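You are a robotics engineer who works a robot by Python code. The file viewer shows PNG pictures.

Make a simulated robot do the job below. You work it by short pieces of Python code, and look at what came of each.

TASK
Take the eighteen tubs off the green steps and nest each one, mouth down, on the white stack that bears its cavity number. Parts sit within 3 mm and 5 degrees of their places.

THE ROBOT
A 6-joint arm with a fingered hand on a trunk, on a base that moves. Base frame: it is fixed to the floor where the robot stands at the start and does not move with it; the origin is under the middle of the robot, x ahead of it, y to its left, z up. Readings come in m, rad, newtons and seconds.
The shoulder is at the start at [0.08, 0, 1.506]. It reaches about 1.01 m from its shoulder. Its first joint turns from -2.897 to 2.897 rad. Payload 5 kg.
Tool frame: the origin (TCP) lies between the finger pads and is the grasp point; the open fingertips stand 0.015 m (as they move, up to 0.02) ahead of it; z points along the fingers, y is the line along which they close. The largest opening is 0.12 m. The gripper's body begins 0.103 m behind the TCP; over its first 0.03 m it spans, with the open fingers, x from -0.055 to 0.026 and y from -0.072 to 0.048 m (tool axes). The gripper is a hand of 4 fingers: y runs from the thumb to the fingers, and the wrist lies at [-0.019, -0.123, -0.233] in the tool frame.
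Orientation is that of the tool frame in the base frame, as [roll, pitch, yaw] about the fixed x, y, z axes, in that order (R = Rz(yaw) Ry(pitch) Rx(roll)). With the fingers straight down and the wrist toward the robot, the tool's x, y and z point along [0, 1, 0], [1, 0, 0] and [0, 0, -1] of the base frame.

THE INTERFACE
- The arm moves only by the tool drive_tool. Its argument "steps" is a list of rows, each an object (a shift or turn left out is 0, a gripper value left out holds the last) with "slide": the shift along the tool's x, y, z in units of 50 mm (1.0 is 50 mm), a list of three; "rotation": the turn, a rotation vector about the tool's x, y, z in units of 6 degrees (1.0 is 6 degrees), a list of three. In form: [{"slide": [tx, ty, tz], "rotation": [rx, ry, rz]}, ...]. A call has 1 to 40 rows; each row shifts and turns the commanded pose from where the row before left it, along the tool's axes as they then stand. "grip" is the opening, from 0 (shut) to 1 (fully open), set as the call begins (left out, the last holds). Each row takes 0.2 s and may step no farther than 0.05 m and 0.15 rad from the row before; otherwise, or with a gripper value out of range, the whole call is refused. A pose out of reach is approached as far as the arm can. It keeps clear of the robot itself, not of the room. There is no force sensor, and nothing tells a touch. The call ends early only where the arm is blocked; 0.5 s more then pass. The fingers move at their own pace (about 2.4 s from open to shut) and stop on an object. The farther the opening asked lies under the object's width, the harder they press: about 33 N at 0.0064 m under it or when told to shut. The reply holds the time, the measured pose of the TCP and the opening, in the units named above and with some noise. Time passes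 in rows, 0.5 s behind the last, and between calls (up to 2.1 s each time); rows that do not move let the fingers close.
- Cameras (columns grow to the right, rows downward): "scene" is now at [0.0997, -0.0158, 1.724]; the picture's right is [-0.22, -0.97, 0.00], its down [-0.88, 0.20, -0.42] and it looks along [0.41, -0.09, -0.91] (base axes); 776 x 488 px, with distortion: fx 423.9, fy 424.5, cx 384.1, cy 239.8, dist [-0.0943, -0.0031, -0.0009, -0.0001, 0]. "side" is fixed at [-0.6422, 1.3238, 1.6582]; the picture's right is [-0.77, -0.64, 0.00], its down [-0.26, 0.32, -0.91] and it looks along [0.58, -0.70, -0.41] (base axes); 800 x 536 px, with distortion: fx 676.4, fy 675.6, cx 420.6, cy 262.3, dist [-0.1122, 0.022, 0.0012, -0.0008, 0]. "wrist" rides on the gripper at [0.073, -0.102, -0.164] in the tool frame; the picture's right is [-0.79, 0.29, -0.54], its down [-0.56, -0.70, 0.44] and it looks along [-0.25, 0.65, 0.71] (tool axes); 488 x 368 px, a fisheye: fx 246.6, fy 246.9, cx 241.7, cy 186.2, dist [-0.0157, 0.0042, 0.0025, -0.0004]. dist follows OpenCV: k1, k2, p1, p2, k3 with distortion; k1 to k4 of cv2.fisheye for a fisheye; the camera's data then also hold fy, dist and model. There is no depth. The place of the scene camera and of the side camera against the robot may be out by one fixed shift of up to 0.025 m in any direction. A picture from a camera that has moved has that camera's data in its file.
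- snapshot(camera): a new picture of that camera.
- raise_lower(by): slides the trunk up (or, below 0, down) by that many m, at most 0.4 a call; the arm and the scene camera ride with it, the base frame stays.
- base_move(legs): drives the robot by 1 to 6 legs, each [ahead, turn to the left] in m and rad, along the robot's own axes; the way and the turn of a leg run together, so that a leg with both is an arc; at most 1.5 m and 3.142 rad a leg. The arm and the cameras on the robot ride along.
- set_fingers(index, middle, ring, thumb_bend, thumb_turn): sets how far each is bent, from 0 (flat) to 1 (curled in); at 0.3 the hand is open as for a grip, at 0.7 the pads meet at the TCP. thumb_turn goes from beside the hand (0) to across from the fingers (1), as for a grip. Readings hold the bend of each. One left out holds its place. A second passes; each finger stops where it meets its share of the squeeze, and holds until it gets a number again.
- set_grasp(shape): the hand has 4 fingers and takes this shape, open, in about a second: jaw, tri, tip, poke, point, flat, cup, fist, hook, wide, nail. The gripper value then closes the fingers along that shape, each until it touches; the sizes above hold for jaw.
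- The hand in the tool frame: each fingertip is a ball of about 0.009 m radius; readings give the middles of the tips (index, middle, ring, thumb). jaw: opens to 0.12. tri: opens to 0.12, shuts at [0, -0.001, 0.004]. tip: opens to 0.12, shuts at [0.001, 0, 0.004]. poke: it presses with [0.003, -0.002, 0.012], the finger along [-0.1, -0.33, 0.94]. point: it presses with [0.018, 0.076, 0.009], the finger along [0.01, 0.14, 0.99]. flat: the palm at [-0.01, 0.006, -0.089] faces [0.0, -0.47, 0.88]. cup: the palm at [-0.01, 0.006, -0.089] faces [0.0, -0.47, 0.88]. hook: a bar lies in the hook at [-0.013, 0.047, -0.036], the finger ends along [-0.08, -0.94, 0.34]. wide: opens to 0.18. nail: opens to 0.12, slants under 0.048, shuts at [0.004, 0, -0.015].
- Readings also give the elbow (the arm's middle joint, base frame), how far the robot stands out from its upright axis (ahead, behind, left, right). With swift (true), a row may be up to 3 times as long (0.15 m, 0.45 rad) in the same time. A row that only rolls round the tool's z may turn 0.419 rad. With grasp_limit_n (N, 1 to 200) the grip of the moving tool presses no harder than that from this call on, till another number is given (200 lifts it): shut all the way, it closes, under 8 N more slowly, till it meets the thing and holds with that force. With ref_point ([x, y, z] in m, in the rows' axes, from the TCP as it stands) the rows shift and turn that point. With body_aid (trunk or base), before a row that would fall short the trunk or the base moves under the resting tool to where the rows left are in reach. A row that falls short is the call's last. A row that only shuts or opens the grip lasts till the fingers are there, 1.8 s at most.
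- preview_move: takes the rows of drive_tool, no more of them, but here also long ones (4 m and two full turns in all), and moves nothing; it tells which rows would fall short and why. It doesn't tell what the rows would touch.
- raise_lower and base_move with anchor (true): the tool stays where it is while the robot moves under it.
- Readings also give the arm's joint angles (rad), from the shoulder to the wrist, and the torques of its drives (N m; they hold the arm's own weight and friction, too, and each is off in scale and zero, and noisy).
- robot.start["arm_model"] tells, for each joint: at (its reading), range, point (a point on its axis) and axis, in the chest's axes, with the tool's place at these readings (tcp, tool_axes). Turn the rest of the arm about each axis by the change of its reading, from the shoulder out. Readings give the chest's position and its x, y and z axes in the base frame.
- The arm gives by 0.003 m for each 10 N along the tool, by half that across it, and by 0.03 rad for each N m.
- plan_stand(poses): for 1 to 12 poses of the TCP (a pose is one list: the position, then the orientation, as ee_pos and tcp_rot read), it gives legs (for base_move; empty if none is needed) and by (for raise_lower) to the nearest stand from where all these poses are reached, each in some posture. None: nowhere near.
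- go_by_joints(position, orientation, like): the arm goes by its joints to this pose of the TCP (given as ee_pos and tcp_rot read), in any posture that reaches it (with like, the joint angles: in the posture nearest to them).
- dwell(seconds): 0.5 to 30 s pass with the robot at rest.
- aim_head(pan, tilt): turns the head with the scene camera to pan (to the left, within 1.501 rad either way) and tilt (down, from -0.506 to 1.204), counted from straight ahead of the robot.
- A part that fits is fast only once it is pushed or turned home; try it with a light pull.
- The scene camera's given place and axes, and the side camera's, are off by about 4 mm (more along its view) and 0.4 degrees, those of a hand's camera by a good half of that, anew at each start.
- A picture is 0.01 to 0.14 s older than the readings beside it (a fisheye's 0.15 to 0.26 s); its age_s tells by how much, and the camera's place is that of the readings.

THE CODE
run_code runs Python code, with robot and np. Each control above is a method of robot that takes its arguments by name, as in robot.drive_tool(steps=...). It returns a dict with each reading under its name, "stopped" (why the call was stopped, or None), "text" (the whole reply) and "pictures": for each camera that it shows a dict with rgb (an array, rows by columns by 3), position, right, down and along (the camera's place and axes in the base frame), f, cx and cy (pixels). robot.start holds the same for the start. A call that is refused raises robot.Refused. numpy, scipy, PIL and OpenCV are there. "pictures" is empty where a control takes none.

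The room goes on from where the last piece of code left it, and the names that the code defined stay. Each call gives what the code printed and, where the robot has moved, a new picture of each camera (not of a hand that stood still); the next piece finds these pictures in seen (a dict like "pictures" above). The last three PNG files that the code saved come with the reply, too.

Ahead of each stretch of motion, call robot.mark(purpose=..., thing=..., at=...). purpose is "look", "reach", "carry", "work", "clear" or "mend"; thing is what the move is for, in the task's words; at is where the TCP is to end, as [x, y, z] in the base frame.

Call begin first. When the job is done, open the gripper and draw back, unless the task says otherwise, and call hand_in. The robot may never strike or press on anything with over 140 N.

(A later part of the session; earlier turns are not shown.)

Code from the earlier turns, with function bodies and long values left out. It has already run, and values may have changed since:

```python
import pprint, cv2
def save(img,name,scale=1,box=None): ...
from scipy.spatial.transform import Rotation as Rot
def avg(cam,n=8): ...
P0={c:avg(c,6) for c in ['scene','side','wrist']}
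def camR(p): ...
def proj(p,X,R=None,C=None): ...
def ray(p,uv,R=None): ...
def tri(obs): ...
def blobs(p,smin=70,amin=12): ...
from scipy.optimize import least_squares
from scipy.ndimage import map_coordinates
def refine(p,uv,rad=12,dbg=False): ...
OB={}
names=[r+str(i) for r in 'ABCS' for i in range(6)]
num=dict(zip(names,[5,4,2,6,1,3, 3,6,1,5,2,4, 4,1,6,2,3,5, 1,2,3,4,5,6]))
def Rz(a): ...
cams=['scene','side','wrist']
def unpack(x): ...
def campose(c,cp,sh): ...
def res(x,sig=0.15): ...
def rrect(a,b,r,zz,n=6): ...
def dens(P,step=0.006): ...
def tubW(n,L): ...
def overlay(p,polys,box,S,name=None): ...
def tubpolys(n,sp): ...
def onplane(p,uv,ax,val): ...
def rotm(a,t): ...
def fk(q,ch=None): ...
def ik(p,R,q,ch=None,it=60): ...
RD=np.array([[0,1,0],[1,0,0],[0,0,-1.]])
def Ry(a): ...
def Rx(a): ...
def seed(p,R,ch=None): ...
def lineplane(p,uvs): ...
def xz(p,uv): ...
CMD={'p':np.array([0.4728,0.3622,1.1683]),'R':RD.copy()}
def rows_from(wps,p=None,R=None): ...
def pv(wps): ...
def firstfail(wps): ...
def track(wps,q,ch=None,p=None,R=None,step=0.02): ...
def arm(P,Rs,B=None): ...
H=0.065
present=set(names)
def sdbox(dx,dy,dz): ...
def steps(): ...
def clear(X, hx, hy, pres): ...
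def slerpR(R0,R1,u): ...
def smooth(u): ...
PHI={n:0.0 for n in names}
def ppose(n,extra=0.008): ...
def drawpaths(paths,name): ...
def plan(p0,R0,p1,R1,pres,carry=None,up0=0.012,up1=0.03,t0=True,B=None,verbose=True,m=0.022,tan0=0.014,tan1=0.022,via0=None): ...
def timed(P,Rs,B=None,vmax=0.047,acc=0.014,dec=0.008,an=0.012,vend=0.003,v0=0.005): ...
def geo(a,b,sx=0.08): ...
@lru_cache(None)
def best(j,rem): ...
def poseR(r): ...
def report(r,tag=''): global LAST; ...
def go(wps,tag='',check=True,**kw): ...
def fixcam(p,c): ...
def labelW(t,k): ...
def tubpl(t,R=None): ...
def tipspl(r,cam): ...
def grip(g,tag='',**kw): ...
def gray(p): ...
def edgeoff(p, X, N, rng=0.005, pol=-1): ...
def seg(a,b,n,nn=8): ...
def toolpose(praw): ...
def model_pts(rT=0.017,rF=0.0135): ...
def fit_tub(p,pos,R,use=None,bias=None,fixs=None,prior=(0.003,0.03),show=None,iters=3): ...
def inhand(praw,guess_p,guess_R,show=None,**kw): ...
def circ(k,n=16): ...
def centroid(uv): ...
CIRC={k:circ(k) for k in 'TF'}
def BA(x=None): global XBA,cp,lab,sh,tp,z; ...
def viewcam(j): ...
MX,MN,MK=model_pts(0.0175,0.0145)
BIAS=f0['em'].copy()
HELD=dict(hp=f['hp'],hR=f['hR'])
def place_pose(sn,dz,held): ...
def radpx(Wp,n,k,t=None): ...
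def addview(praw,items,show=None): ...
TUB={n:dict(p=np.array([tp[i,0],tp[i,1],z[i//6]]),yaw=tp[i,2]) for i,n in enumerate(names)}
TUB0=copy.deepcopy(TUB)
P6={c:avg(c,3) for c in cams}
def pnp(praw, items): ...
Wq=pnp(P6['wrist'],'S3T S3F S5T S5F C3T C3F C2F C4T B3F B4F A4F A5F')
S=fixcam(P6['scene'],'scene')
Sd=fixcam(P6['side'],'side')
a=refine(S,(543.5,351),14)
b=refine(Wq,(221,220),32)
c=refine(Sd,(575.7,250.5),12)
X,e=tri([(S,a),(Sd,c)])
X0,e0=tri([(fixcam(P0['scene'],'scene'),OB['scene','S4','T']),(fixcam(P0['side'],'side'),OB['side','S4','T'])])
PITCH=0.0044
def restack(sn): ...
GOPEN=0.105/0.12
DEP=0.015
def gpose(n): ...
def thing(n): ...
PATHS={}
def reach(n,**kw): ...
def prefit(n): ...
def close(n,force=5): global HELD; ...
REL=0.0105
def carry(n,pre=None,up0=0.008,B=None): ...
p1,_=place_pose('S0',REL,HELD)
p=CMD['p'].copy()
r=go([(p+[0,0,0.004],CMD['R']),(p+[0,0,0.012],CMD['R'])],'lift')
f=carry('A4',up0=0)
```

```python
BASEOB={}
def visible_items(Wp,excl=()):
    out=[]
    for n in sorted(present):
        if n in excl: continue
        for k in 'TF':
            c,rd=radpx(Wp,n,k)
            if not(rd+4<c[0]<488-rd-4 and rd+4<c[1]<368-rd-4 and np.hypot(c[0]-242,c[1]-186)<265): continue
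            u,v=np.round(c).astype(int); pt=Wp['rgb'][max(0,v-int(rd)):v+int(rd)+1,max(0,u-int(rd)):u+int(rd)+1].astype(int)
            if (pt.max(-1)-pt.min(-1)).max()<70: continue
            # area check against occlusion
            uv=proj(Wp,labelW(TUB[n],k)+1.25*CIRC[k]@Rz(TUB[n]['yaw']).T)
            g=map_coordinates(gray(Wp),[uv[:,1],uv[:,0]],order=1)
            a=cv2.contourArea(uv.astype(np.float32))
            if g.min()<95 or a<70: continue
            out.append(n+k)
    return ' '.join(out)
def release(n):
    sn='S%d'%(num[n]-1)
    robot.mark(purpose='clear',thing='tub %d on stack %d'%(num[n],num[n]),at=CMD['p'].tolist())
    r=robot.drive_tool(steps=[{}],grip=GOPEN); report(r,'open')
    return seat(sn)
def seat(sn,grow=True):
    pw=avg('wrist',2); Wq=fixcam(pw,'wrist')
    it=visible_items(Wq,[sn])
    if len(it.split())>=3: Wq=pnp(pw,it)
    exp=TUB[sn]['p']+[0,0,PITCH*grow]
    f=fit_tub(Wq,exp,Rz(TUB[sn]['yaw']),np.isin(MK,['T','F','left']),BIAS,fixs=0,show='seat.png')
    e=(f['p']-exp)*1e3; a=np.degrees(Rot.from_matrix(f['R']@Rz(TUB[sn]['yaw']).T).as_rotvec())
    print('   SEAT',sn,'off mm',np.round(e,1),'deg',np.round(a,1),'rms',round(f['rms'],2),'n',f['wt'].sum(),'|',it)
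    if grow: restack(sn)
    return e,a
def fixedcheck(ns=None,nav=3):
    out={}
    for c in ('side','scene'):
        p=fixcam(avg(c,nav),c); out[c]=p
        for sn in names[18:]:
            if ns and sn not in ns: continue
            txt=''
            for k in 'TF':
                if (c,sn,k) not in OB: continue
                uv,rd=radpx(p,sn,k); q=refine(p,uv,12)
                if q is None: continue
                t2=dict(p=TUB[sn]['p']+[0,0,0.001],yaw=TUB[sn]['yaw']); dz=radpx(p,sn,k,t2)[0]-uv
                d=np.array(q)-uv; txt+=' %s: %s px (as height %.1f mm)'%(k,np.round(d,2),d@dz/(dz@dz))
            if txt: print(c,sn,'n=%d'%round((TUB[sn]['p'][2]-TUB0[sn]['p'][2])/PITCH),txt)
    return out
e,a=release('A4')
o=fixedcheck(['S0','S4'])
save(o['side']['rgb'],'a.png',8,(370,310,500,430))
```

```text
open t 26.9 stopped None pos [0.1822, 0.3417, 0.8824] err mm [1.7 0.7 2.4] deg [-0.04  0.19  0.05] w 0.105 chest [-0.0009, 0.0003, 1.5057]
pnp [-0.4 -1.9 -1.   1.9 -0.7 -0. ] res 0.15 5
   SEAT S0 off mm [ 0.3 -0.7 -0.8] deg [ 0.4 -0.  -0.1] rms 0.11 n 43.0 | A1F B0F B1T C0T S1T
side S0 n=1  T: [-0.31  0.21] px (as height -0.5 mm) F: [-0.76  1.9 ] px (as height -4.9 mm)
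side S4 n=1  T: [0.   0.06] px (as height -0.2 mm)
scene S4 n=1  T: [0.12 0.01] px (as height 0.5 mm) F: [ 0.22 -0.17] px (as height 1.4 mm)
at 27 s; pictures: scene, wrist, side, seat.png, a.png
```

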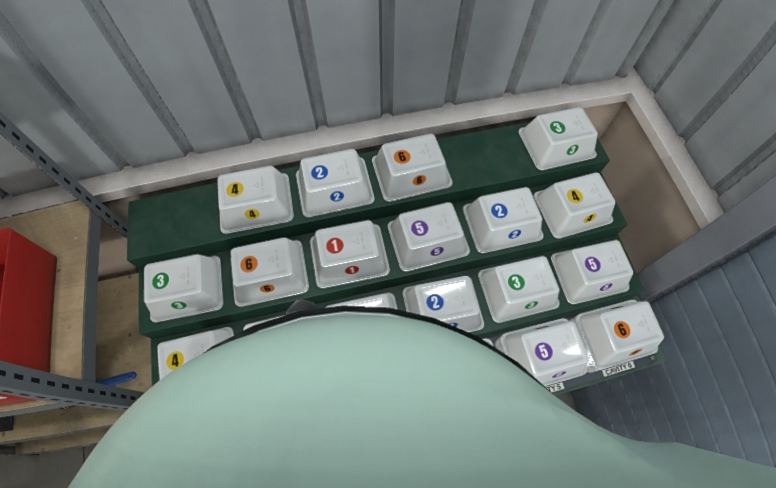

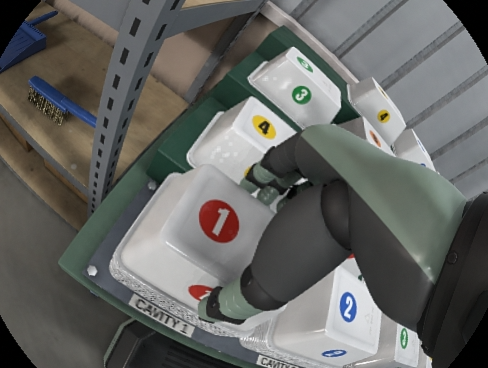

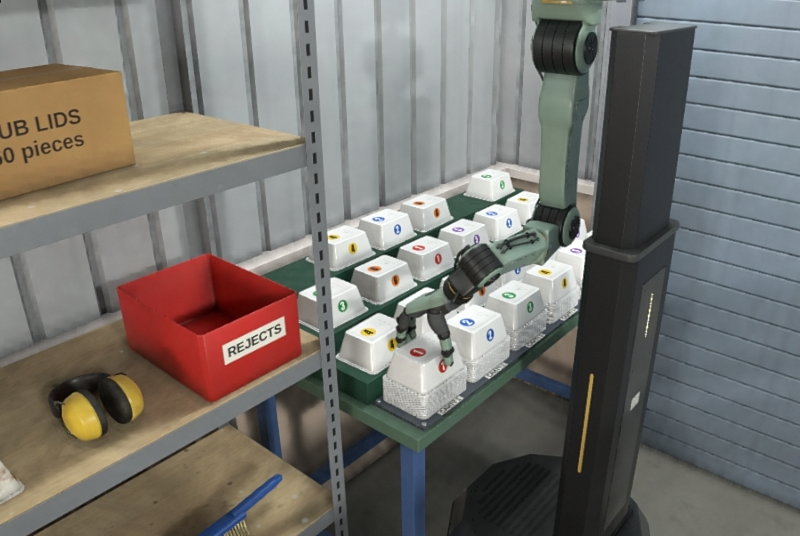

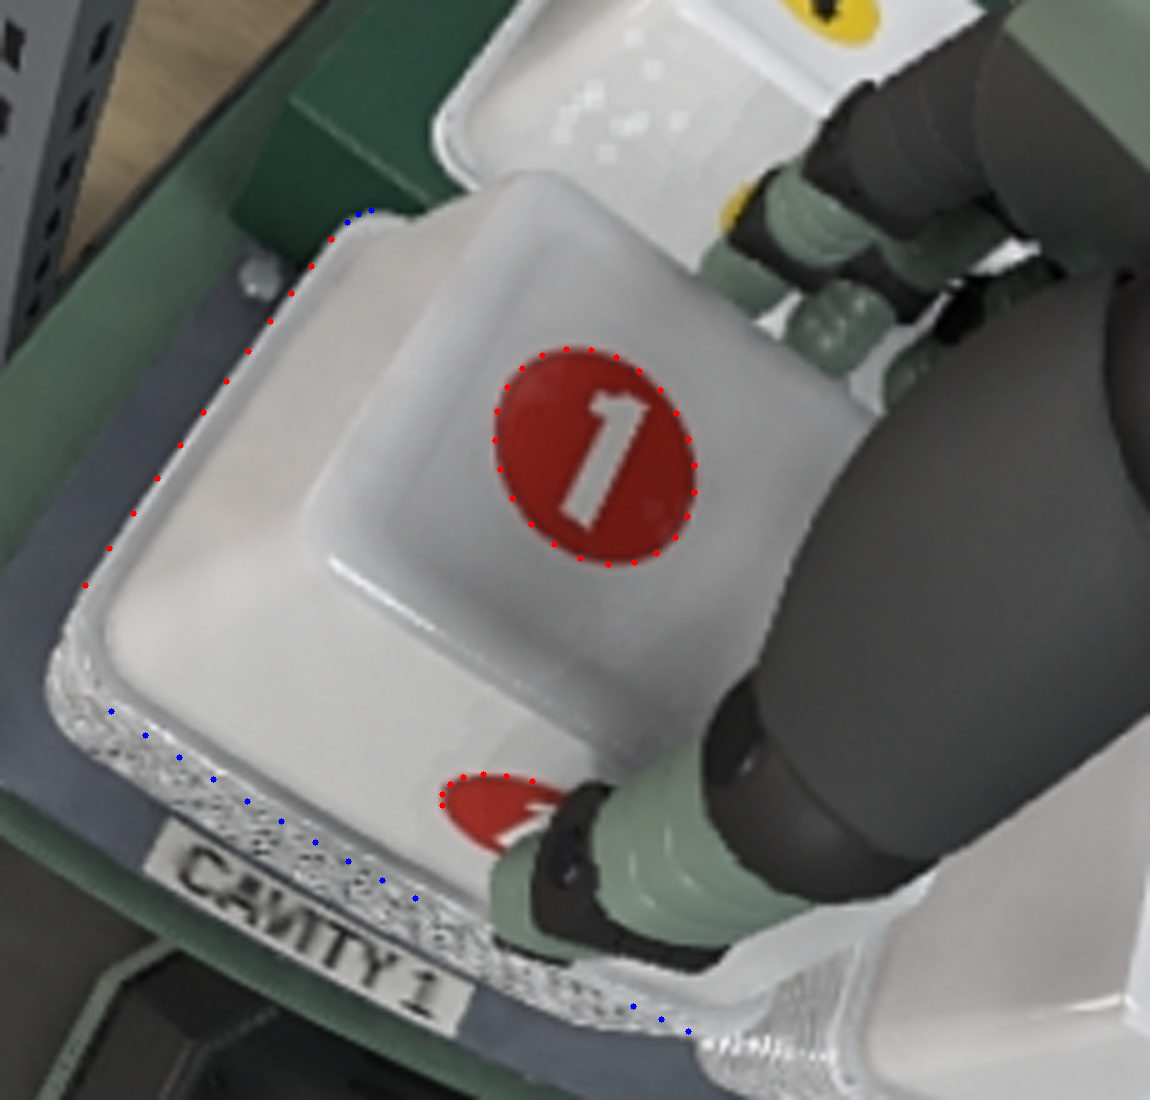

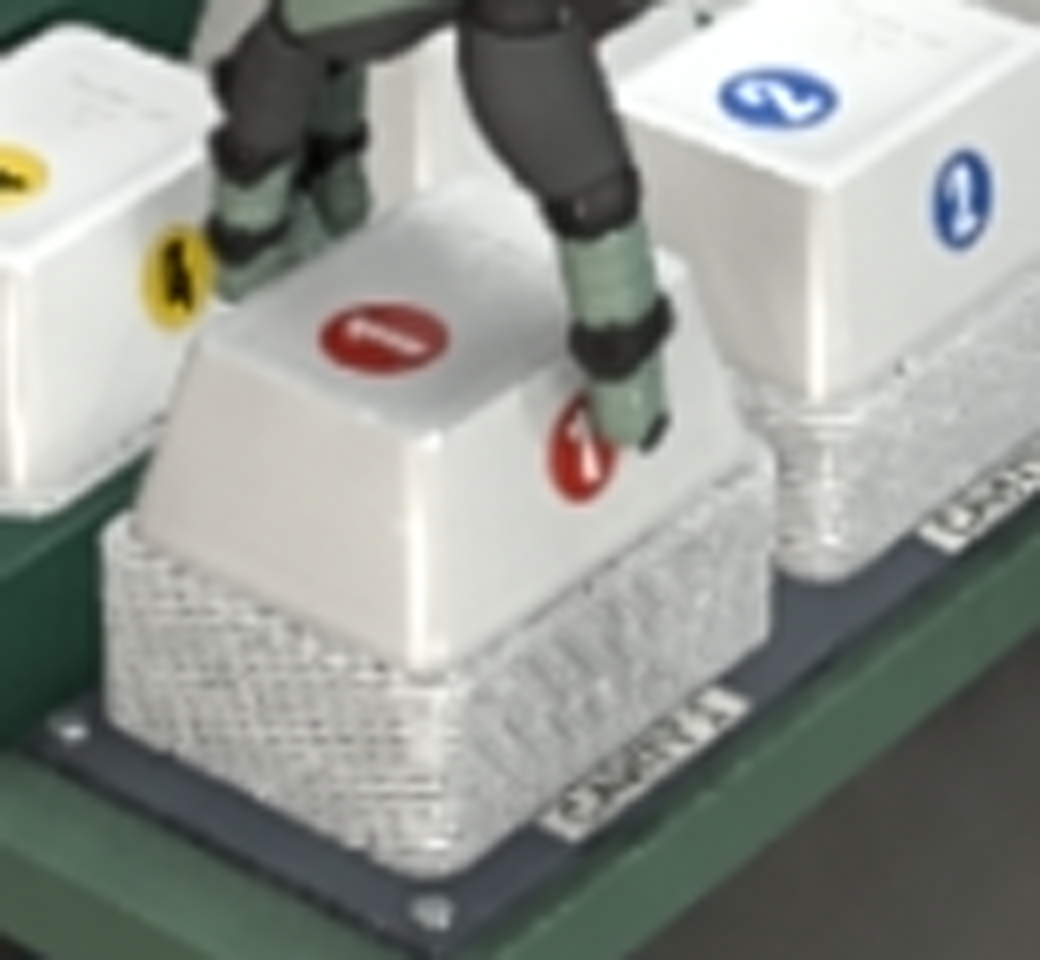

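```python
PITCH=0.0042
for sn in ('S0','S4'): TUB[sn]['p'][2]=TUB0[sn]['p'][2]+PITCH
REL=0.009
def gpose(n):
    t=TUB[n]; p=t['p']+[0.0003,-0.0003,-DEP]
    if n[0] in 'BC':
        xr=steps()['ABC'.index(n[0])-1][0]; p[0]=min(p[0],xr-0.0745)
    return p,Rz(t['yaw']+np.radians(1.0))@Rx(np.radians(PHI[n]))@RD
def settle():
    # once lifted, the tub centres between the fingers
    HELD['hp0']=HELD['hp'].copy(); HELD['hp']=HELD['hp'].copy(); HELD['hp'][1]=0.25*HELD['hp'][1]+0.75*(-0.0007)
    tR=HELD['f']['tR']; HELD['hR']=tR.T@Rz(np.radians(-0.3))@tR@HELD['hR']
def pick(n):
    r=reach(n); assert r['stopped'] is None
    f=prefit(n); assert abs(f['p'][0]-f['tp'][0])<0.0045 and abs(f['p'][2]-f['tp'][2]-DEP)<0.004
    f=close(n); assert 0.086<HELD['w']<0.098 and f['rms']<0.3
    settle()
def put(n,**kw):
    f=carry(n,**kw); sn='S%d'%(num[n]-1); d=f['p']-TUB[sn]['p']
    assert LAST['stopped'] is None and np.abs(d[:2]).max()<0.0045 and d[2]<0.016,d
    e,a=release(n); assert np.abs(e).max()<2.5 and np.abs(a).max()<2,(e,a)
pick('A1'); put('A1')
```

```text
{'len': 0.577, 'ex': 0.062, 'q6': 1.793, 'd': 0.526, 'rho': 0.286, 'clr': 0.022, 'clr_all': 0.011, 'zmax': 1.028}
reach A1 (18 rows) t 30.7 stopped None pos [0.6302, 0.1587, 0.9717] err mm [ 1.4 -0.5  1.2] deg [0.   0.38 0.2 ] w 0.1053 chest [-0.0008, 0.0003, 1.5057]
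tub [0.6272 0.1588 0.9832] rot deg [ 0.11 -0.01 -1.11] | in hand (base axes) mm [-1.4  0.3 11.8] squeeze 0.0 rms 0.1 n 53 sd [0.1 0.1 0.1 0.1 0.1 0.1 0. ]
close A1 t 31.8 stopped None pos [0.6303, 0.1588, 0.972] err mm [ 1.5 -0.4  1.5] deg [0.   0.26 0.2 ] w 0.0935 chest [-0.0009, 0.0003, 1.5057]
   tips [[0.0084, 0.0556, 0.005], [-0.0142, 0.0551, 0.0048], [-0.035, 0.0518, -0.0001], [0.0008, -0.055, 0.0037]]
tub [0.6258 0.1588 0.9864] rot deg [ 0.03  0.16 -1.64] | in hand (base axes) mm [-2.8  0.1 14.7] squeeze -1.8 rms 0.12 n 56 sd [0.2 0.1 0.3 0.1 0.1 0.1 0.3]
{'len': 0.762, 'ex': 0.032, 'q6': 1.908, 'd': 0.536, 'rho': 0.218, 'clr': 0.021, 'clr_all': 0.008, 'zmax': 1.026}
carry A1 (23 rows) t 37.2 stopped None pos [0.1832, -0.1992, 0.8805] err mm [1.1 0.3 1.5] deg [-0.1   0.26 -0.19] w 0.0873 chest [-0.0003, 0.0007, 1.5059]
tub [ 0.1792 -0.1997  0.8948] rot deg [ 0.19  0.34 -0.05] | in hand (base axes) mm [-2.5 -0.5 14. ] squeeze -2.5 rms 0.12 n 43 sd [0.2 0.1 0.3 0.1 0.2 0.1 0.4]
   slip mm [-0.6 -1.3  0.7] deg [0.3 0.3 0.1] off stack mm [-1.6 -0.4 10.1]
open t 38.3 stopped None pos [0.1833, -0.1993, 0.8812] err mm [1.2 0.2 2.2] deg [-0.1   0.26 -0.19] w 0.1043 chest [-0.0002, -0.0005, 1.5059]
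pnp [ 2.1  0.5 -0.5  2.8 -0.6 -0.5] res 0.32 11
   SEAT S3 off mm [-0.3 -0.2  0. ] deg [ 0.3 -0.3 -0.1] rms 0.1 n 43.0 | A3F B2F B3T B3F B4T C1F C2T C2F C3T S2T S4T
at 38 s; pictures: scene, wrist, side, held.png, seat.png
```

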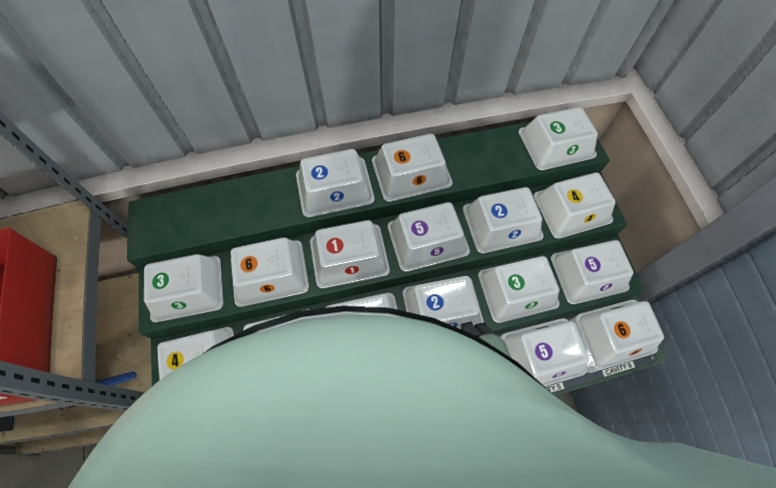

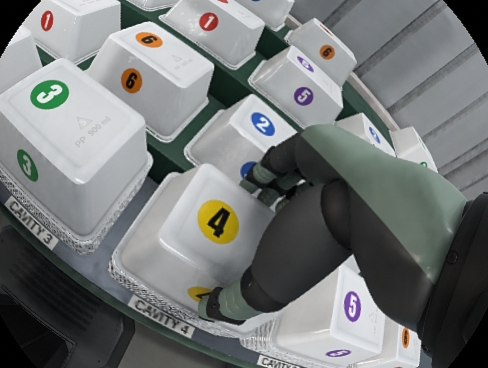

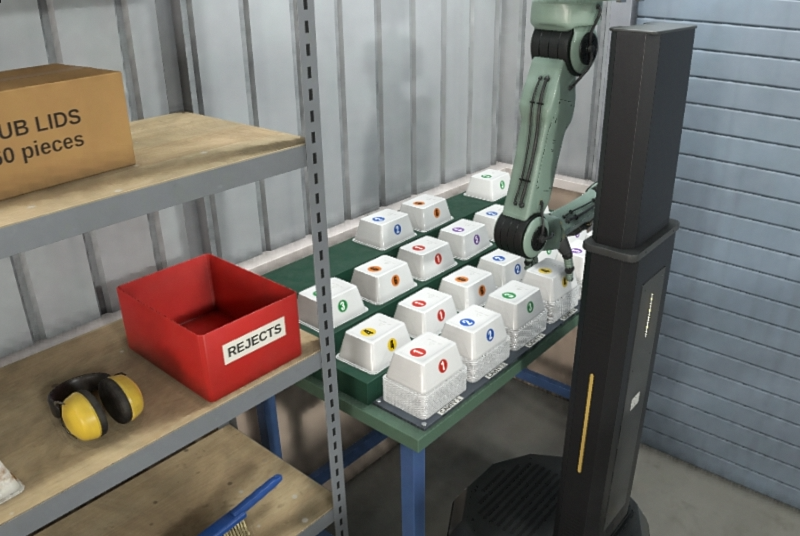

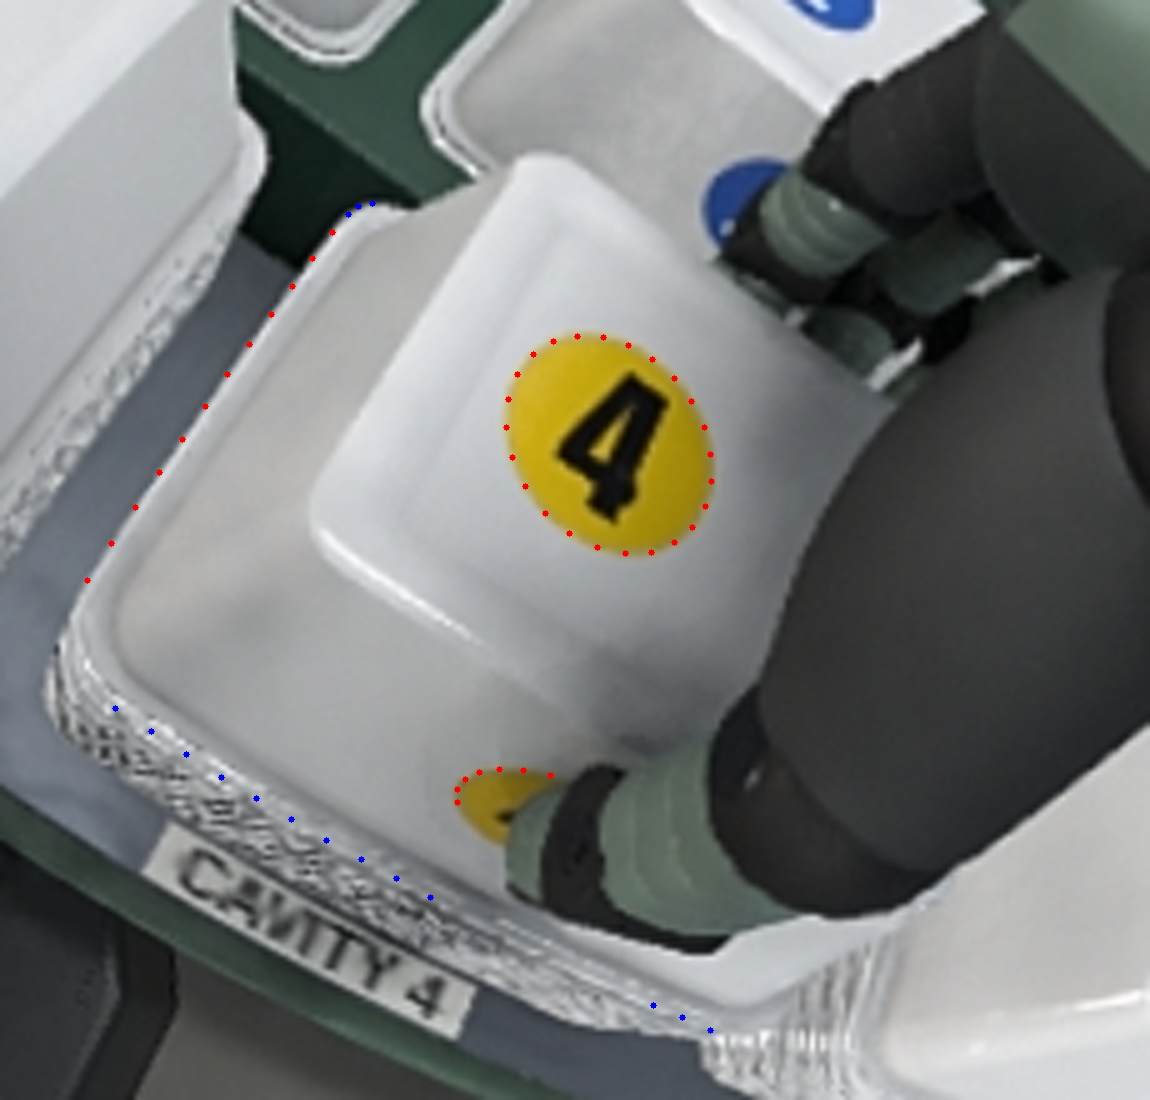

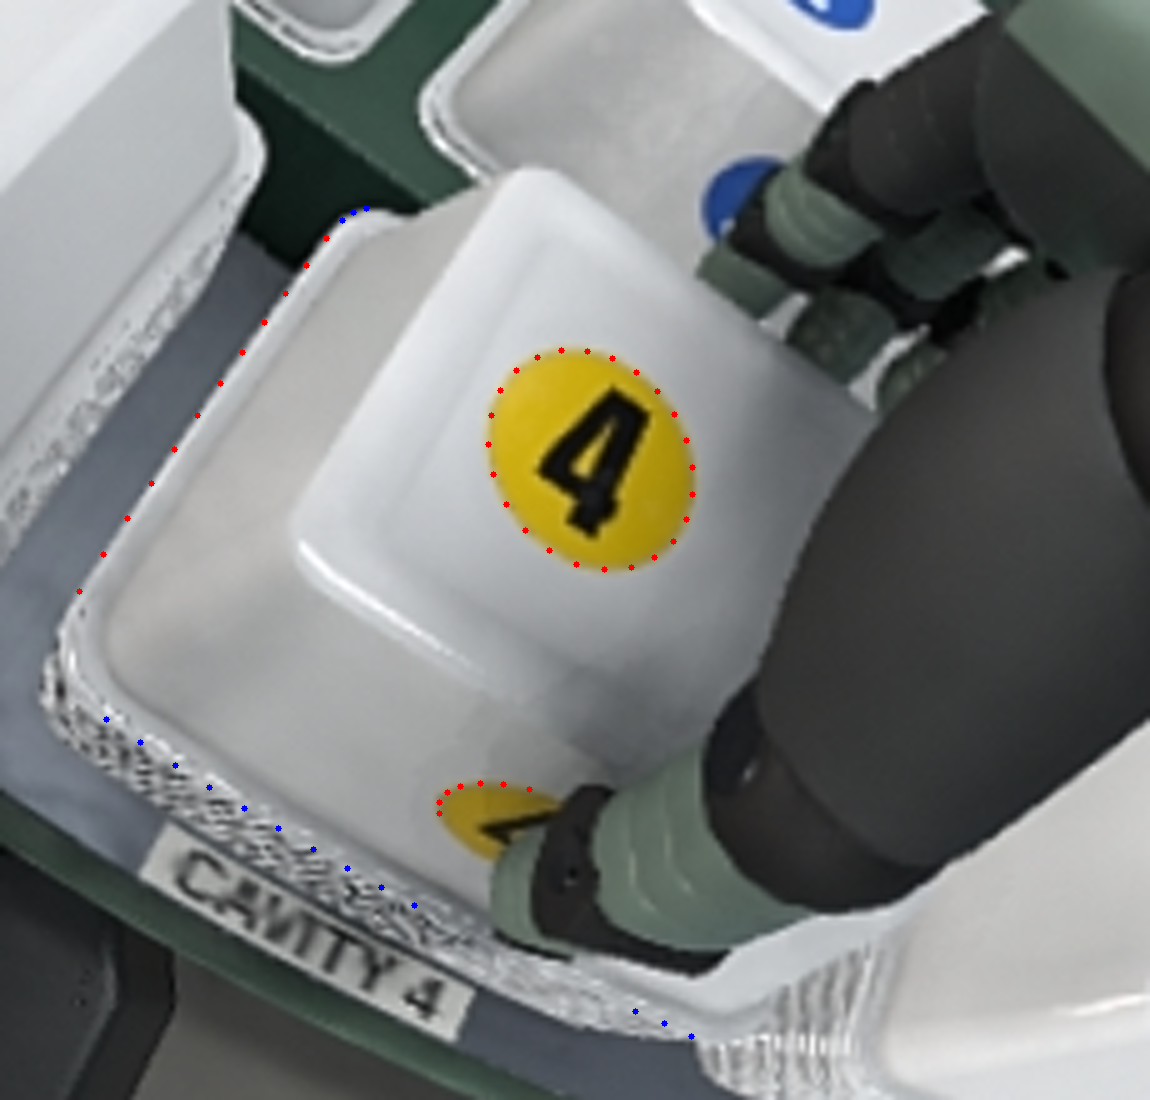

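```python
def trim(g=0.5):
    e=np.array(LAST['ee_pos'])-CMD['p']; CMD['p']=CMD['p']+g*np.clip(e,-0.003,0.003)
    er=Rot.from_matrix(poseR(LAST)@CMD['R'].T).as_rotvec(); CMD['R']=Rot.from_rotvec(0.4*g*er).as_matrix()@CMD['R']
trim(0.7)
pick('B4')
S=fixcam(avg('side',2),'side'); c=proj(S,CMD['p']).astype(int); save(S['rgb'],'a.png',10,(c[0]-45,c[1]-45,c[0]+45,c[1]+35))
```

```text
{'len': 0.423, 'ex': 0.07, 'q6': 1.795, 'd': 0.584, 'rho': 0.224, 'clr': 0.022, 'clr_all': 0.009, 'zmax': 0.972}
reach B4 (15 rows) t 41.7 stopped None pos [0.4797, -0.3778, 0.9191] err mm [ 0.3 -0.4 -1.3] deg [-0.12  0.09  0.23] w 0.1042 chest [-0.0001, -0.0007, 1.5059]
tub [ 0.4779 -0.3763  0.9351] rot deg [ 0.25  0.37 -0.18] | in hand (base axes) mm [-0.9 -0.3 15.1] squeeze 0.0 rms 0.12 n 53 sd [0.1 0.1 0.2 0.1 0.1 0.1 0. ]
close B4 t 43.0 stopped None pos [0.4796, -0.3778, 0.9196] err mm [ 0.2 -0.4 -0.8] deg [-0.12  0.09  0.23] w 0.0917 chest [-0.0003, -0.0006, 1.5059]
   tips [[0.0079, 0.0555, 0.0052], [-0.0144, 0.0564, 0.0056], [-0.036, 0.0544, -0.0008], [0.0011, -0.0543, 0.0039]]
tub [ 0.4773 -0.3763  0.9366] rot deg [ 0.19  0.2  -0.77] | in hand (base axes) mm [-1.4 -0.2 16.1] squeeze -3.1 rms 0.12 n 56 sd [0.2 0.1 0.3 0.1 0.1 0.1 0.2]
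at 43 s; pictures: scene, wrist, side, held.png, a.png
```

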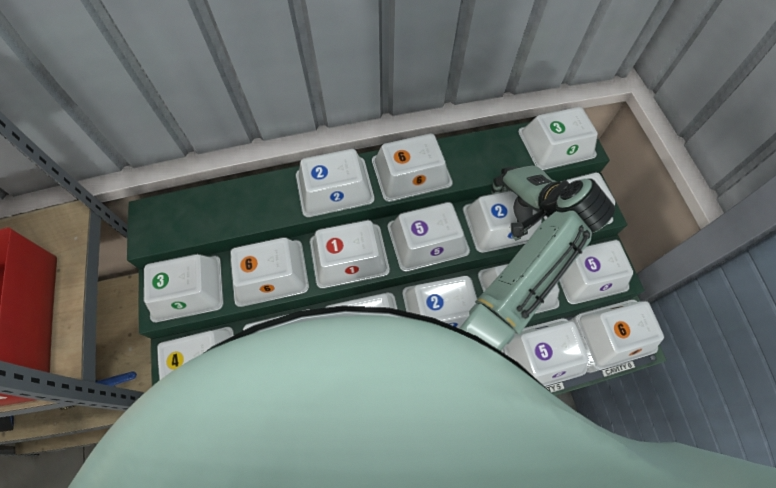

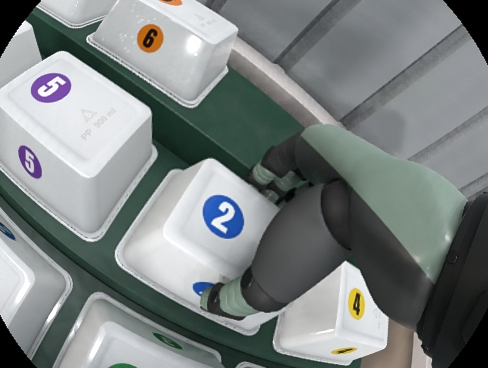

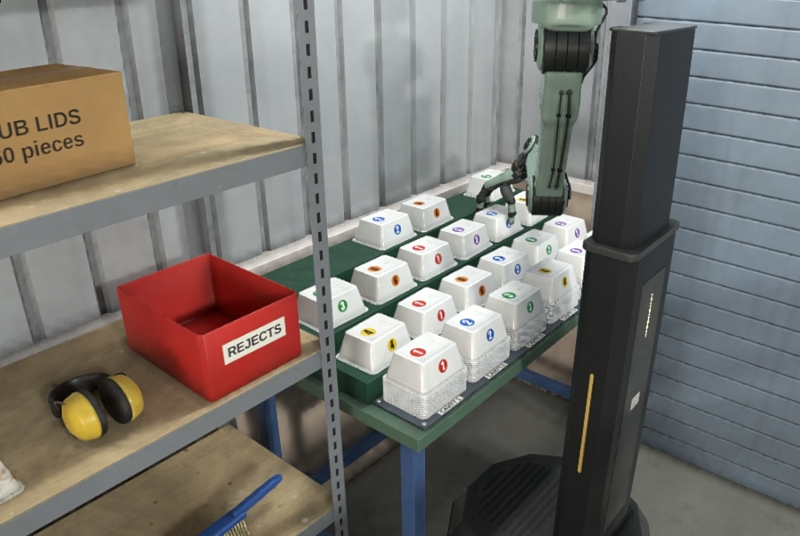

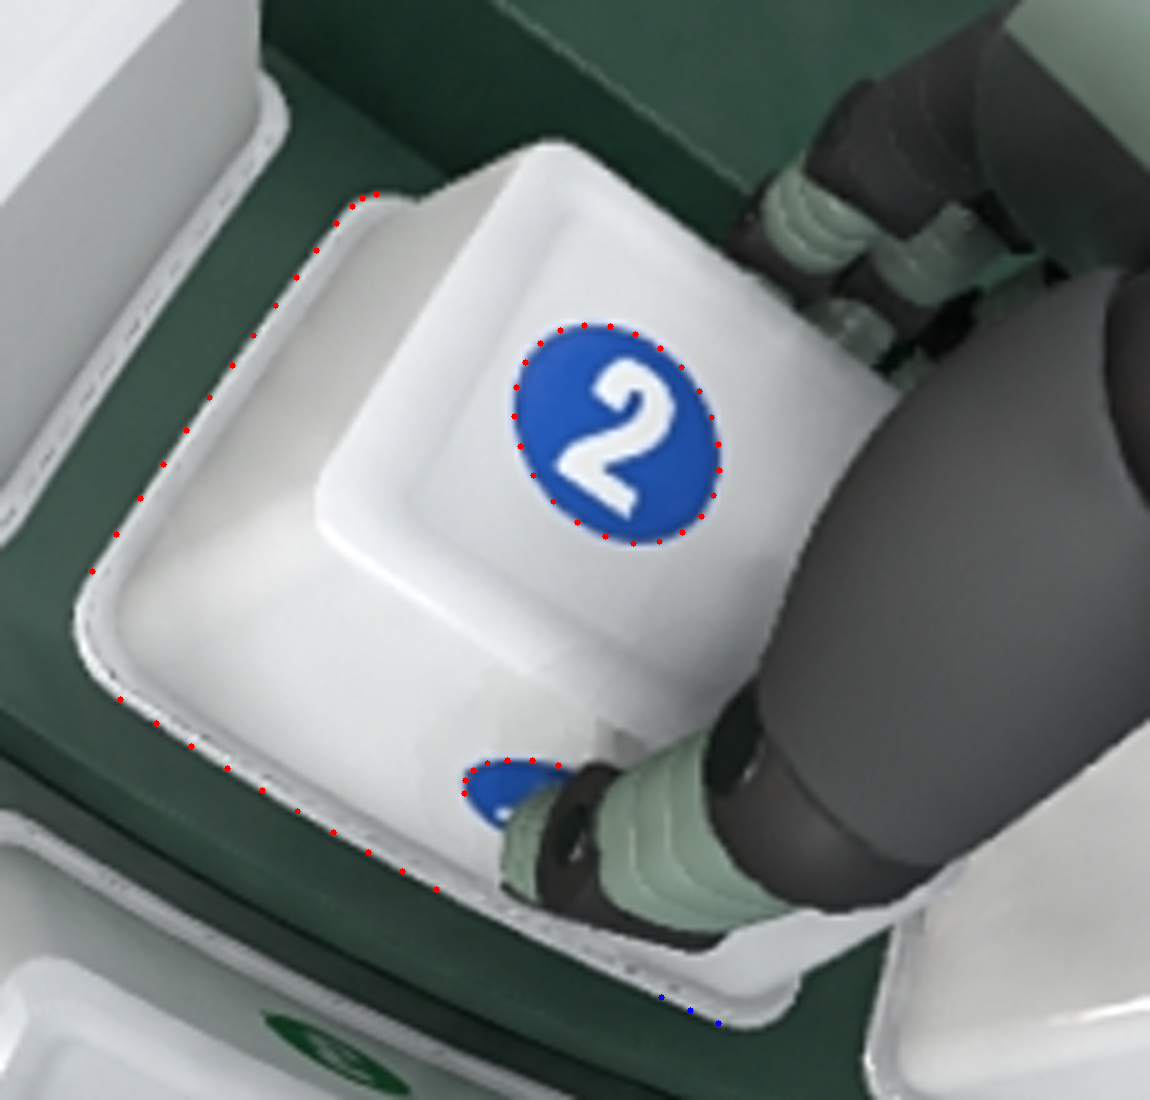

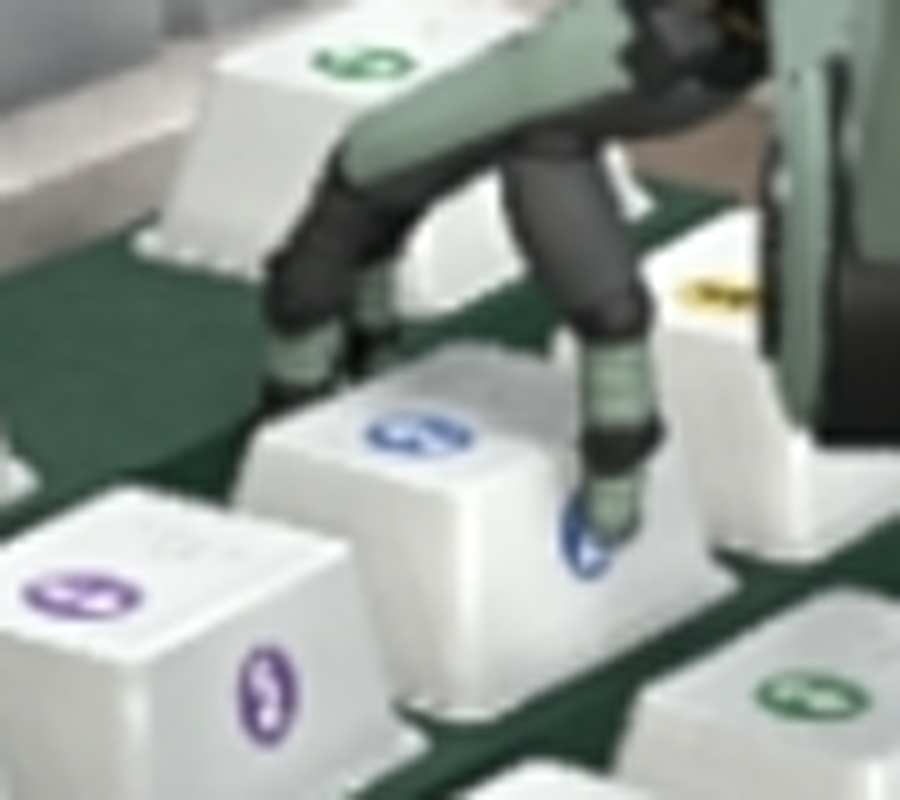

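```python
put('B4'); trim(0.4)
pick('A2'); put('A2'); trim(0.4)
o=fixedcheck(['S0','S1','S3','S4'],2)
```

```text
{'len': 0.94, 'ex': 0.032, 'q6': 1.966, 'd': 0.595, 'rho': 0.139, 'clr': 0.021, 'clr_all': 0.007, 'zmax': 1.133}
Traceback (most recent call last):
  File "code30", line 2, in <module>
    put('B4'); trim(0.4)
    ~~~^^^^^^
  File "code28", line 20, in put
    f=carry(n,**kw); sn='S%d'%(num[n]-1); d=f['p']-TUB[sn]['p']
  File "code26", line 10, in carry
    r=go(w,'carry '+n)
  File "code12", line 15, in go
    assert t.startswith('every row'),t
           ~~~~~~~~~~~~^^^^^^^^^^^^^
AssertionError: would fall short: row 10, 11, 12, 13, 14, 15, 16, 17, 18, 19, 21, 22, 23, 24, 25, 26, 27 (row 10: joint 3 at its end (1 is at the shoulder); short by 0.004 m and 0.0 rad; another posture of the arm reaches the last pose; with body_aid the robot looks for a place from which the rows are in reach)
fingertips at the last pose, as now bent (base frame): [[0.236, 0.17, 0.873], [0.237, 0.148, 0.873], [0.236, 0.126, 0.878], [0.127, 0.159, 0.873]]
at 43 s; pictures: scene, wrist, side
```

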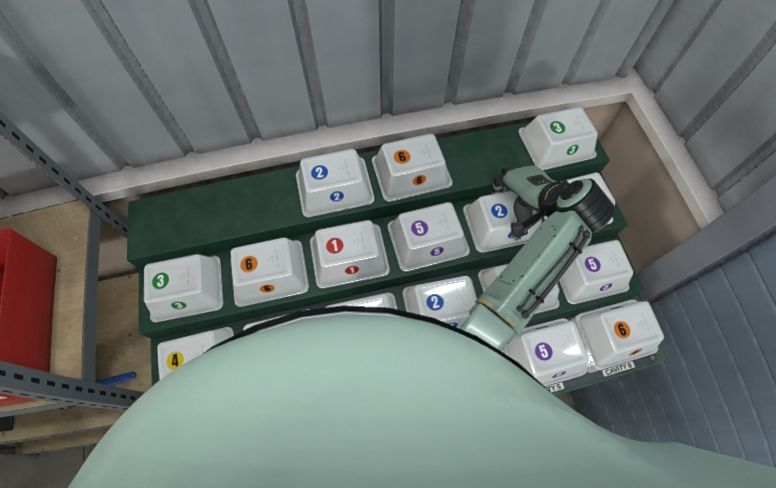

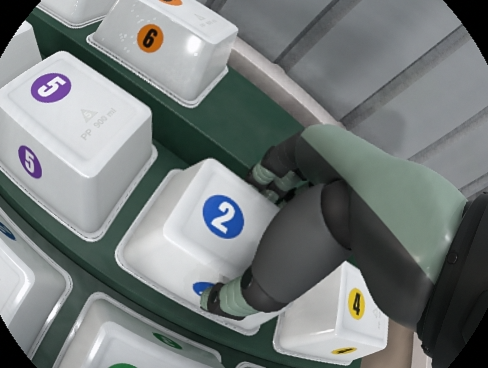

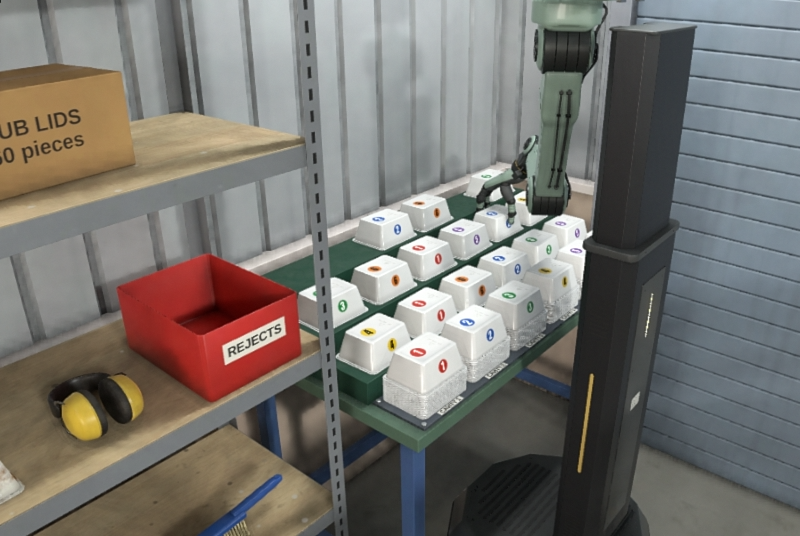

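```python
arm_raw=arm
def arm(P,Rs,B=None):
    A=arm_raw(P,Rs,B); A['ex']=np.minimum(A['ex'],0.032+(A['d']-0.355)); return A
put('B4'); trim(0.4)
pick('A2'); put('A2'); trim(0.4)
o=fixedcheck(['S0','S1','S3','S4'],2)
```

```text
{'len': 0.966, 'ex': 0.025, 'q6': 1.806, 'd': 0.595, 'rho': 0.139, 'clr': 0.019, 'clr_all': 0.007, 'zmax': 1.013}
carry B4 (28 rows) t 49.2 stopped None pos [0.1799, 0.159, 0.8776] err mm [-1.4 -1.4 -0. ] deg [0.11 0.16 0.11] w 0.0905 chest [-0.0001, -0.0005, 1.5059]
tub [0.1795 0.1587 0.8921] rot deg [ 0.16 -0.29 -0.01] | in hand (base axes) mm [-1.5 -0.  14.9] squeeze -2.2 rms 0.09 n 43 sd [0.2 0.1 0.3 0.1 0.2 0.1 0.3]
   slip mm [ 0.2 -0.6  1.1] deg [ 0.3 -0.2 -0.1] off stack mm [-0.8 -1.6  7.4]
open t 50.5 stopped None pos [0.1797, 0.1586, 0.8773] err mm [-1.6 -1.8 -0.3] deg [-0.06  0.09  0.11] w 0.1052 chest [-0.0003, -0.0005, 1.5059]
pnp [-0.2 -0.2  0.5  3.6  1.4  3.1] res 3.09 12
   SEAT S1 off mm [-0.5 -0.5  0.1] deg [0.4 0.1 0. ] rms 0.11 n 43.0 | A2F A3F B0F B1T B1F B2T C0T C0F C1T S0T S0F S2T
{'len': 0.669, 'ex': 0.032, 'q6': 1.701, 'd': 0.509, 'rho': 0.139, 'clr': 0.022, 'clr_all': 0.01, 'zmax': 1.028}
reach A2 (21 rows) t 55.1 stopped None pos [0.6272, -0.02, 0.9687] err mm [-2.1 -0.4 -1.8] deg [ 0.29  0.04 -0.18] w 0.1052 chest [-0.0002, -0.0005, 1.5059]
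tub [ 0.6278 -0.0206  0.9821] rot deg [0.29 0.27 0.47] | in hand (base axes) mm [-0.7 -1.3 11.6] squeeze 0.0 rms 0.09 n 53 sd [0.1 0.1 0.2 0.1 0.1 0.1 0. ]
close A2 t 56.2 stopped None pos [0.6271, -0.0199, 0.9692] err mm [-2.2 -0.3 -1.3] deg [ 0.29 -0.08 -0.18] w 0.0944 chest [-0.0003, -0.0005, 1.5059]
   tips [[0.0082, 0.0529, 0.0055], [-0.0148, 0.0539, 0.0048], [-0.0362, 0.0511, 0.0006], [-0.0008, -0.0582, 0.0039]]
tub [ 0.6235 -0.021   0.9857] rot deg [0.24 0.19 0.52] | in hand (base axes) mm [-4.9 -1.8 14.8] squeeze -0.9 rms 0.1 n 56 sd [0.2 0.1 0.2 0.1 0.1 0.1 0.2]
{'len': 0.649, 'ex': 0.022, 'q6': 1.824, 'd': 0.52, 'rho': 0.141, 'clr': 0.022, 'clr_all': 0.008, 'zmax': 1.009}
carry A2 (21 rows) t 60.9 stopped None pos [0.1827, 0.1623, 0.8841] err mm [0.6 0.4 1. ] deg [ 0.21  0.07 -0.14] w 0.0918 chest [-0.0002, -0.0006, 1.5059]
tub [0.1786 0.1599 0.898 ] rot deg [ 0.24 -0.63  0.01] | in hand (base axes) mm [-4.3 -1.5 14.4] squeeze -2.4 rms 0.09 n 43 sd [0.2 0.1 0.3 0.1 0.1 0.1 0.3]
   slip mm [ 0.3 -2.5  0.4] deg [ 0.2 -0.7  0.1] off stack mm [-1.8 -0.3  9.1]
open t 62.1 stopped None pos [0.1824, 0.1621, 0.8838] err mm [0.3 0.2 0.7] deg [ 0.21  0.07 -0.14] w 0.1069 chest [-0.0003, -0.0005, 1.5059]
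pnp [ 0.4 -0.3  0.1  2.8  1.3  2.3] res 3.08 11
   SEAT S1 off mm [-0.8 -0.2  0.2] deg [ 0.4 -0.1  0. ] rms 0.09 n 43.0 | A3F B0F B1T B1F B2T C0T C0F C1T S0T S0F S2T
side S0 n=1  T: [-0.03  0.11] px (as height -0.3 mm) F: [-0.11  0.11] px (as height -0.3 mm)
side S1 n=2  T: [-0.16  0.31] px (as height -0.8 mm) F: [-0.64  1.8 ] px (as height -4.9 mm)
side S3 n=1  T: [-0.07 -0.04] px (as height 0.1 mm) F: [0.02 0.1 ] px (as height -0.3 mm)
side S4 n=1  T: [0.01 0.  ] px (as height -0.0 mm)
scene S4 n=1  T: [ 0.2  -0.18] px (as height 1.3 mm) F: [ 0.13 -0.15] px (as height 0.9 mm)
at 62 s; pictures: scene, wrist, side, held.png, seat.png
```

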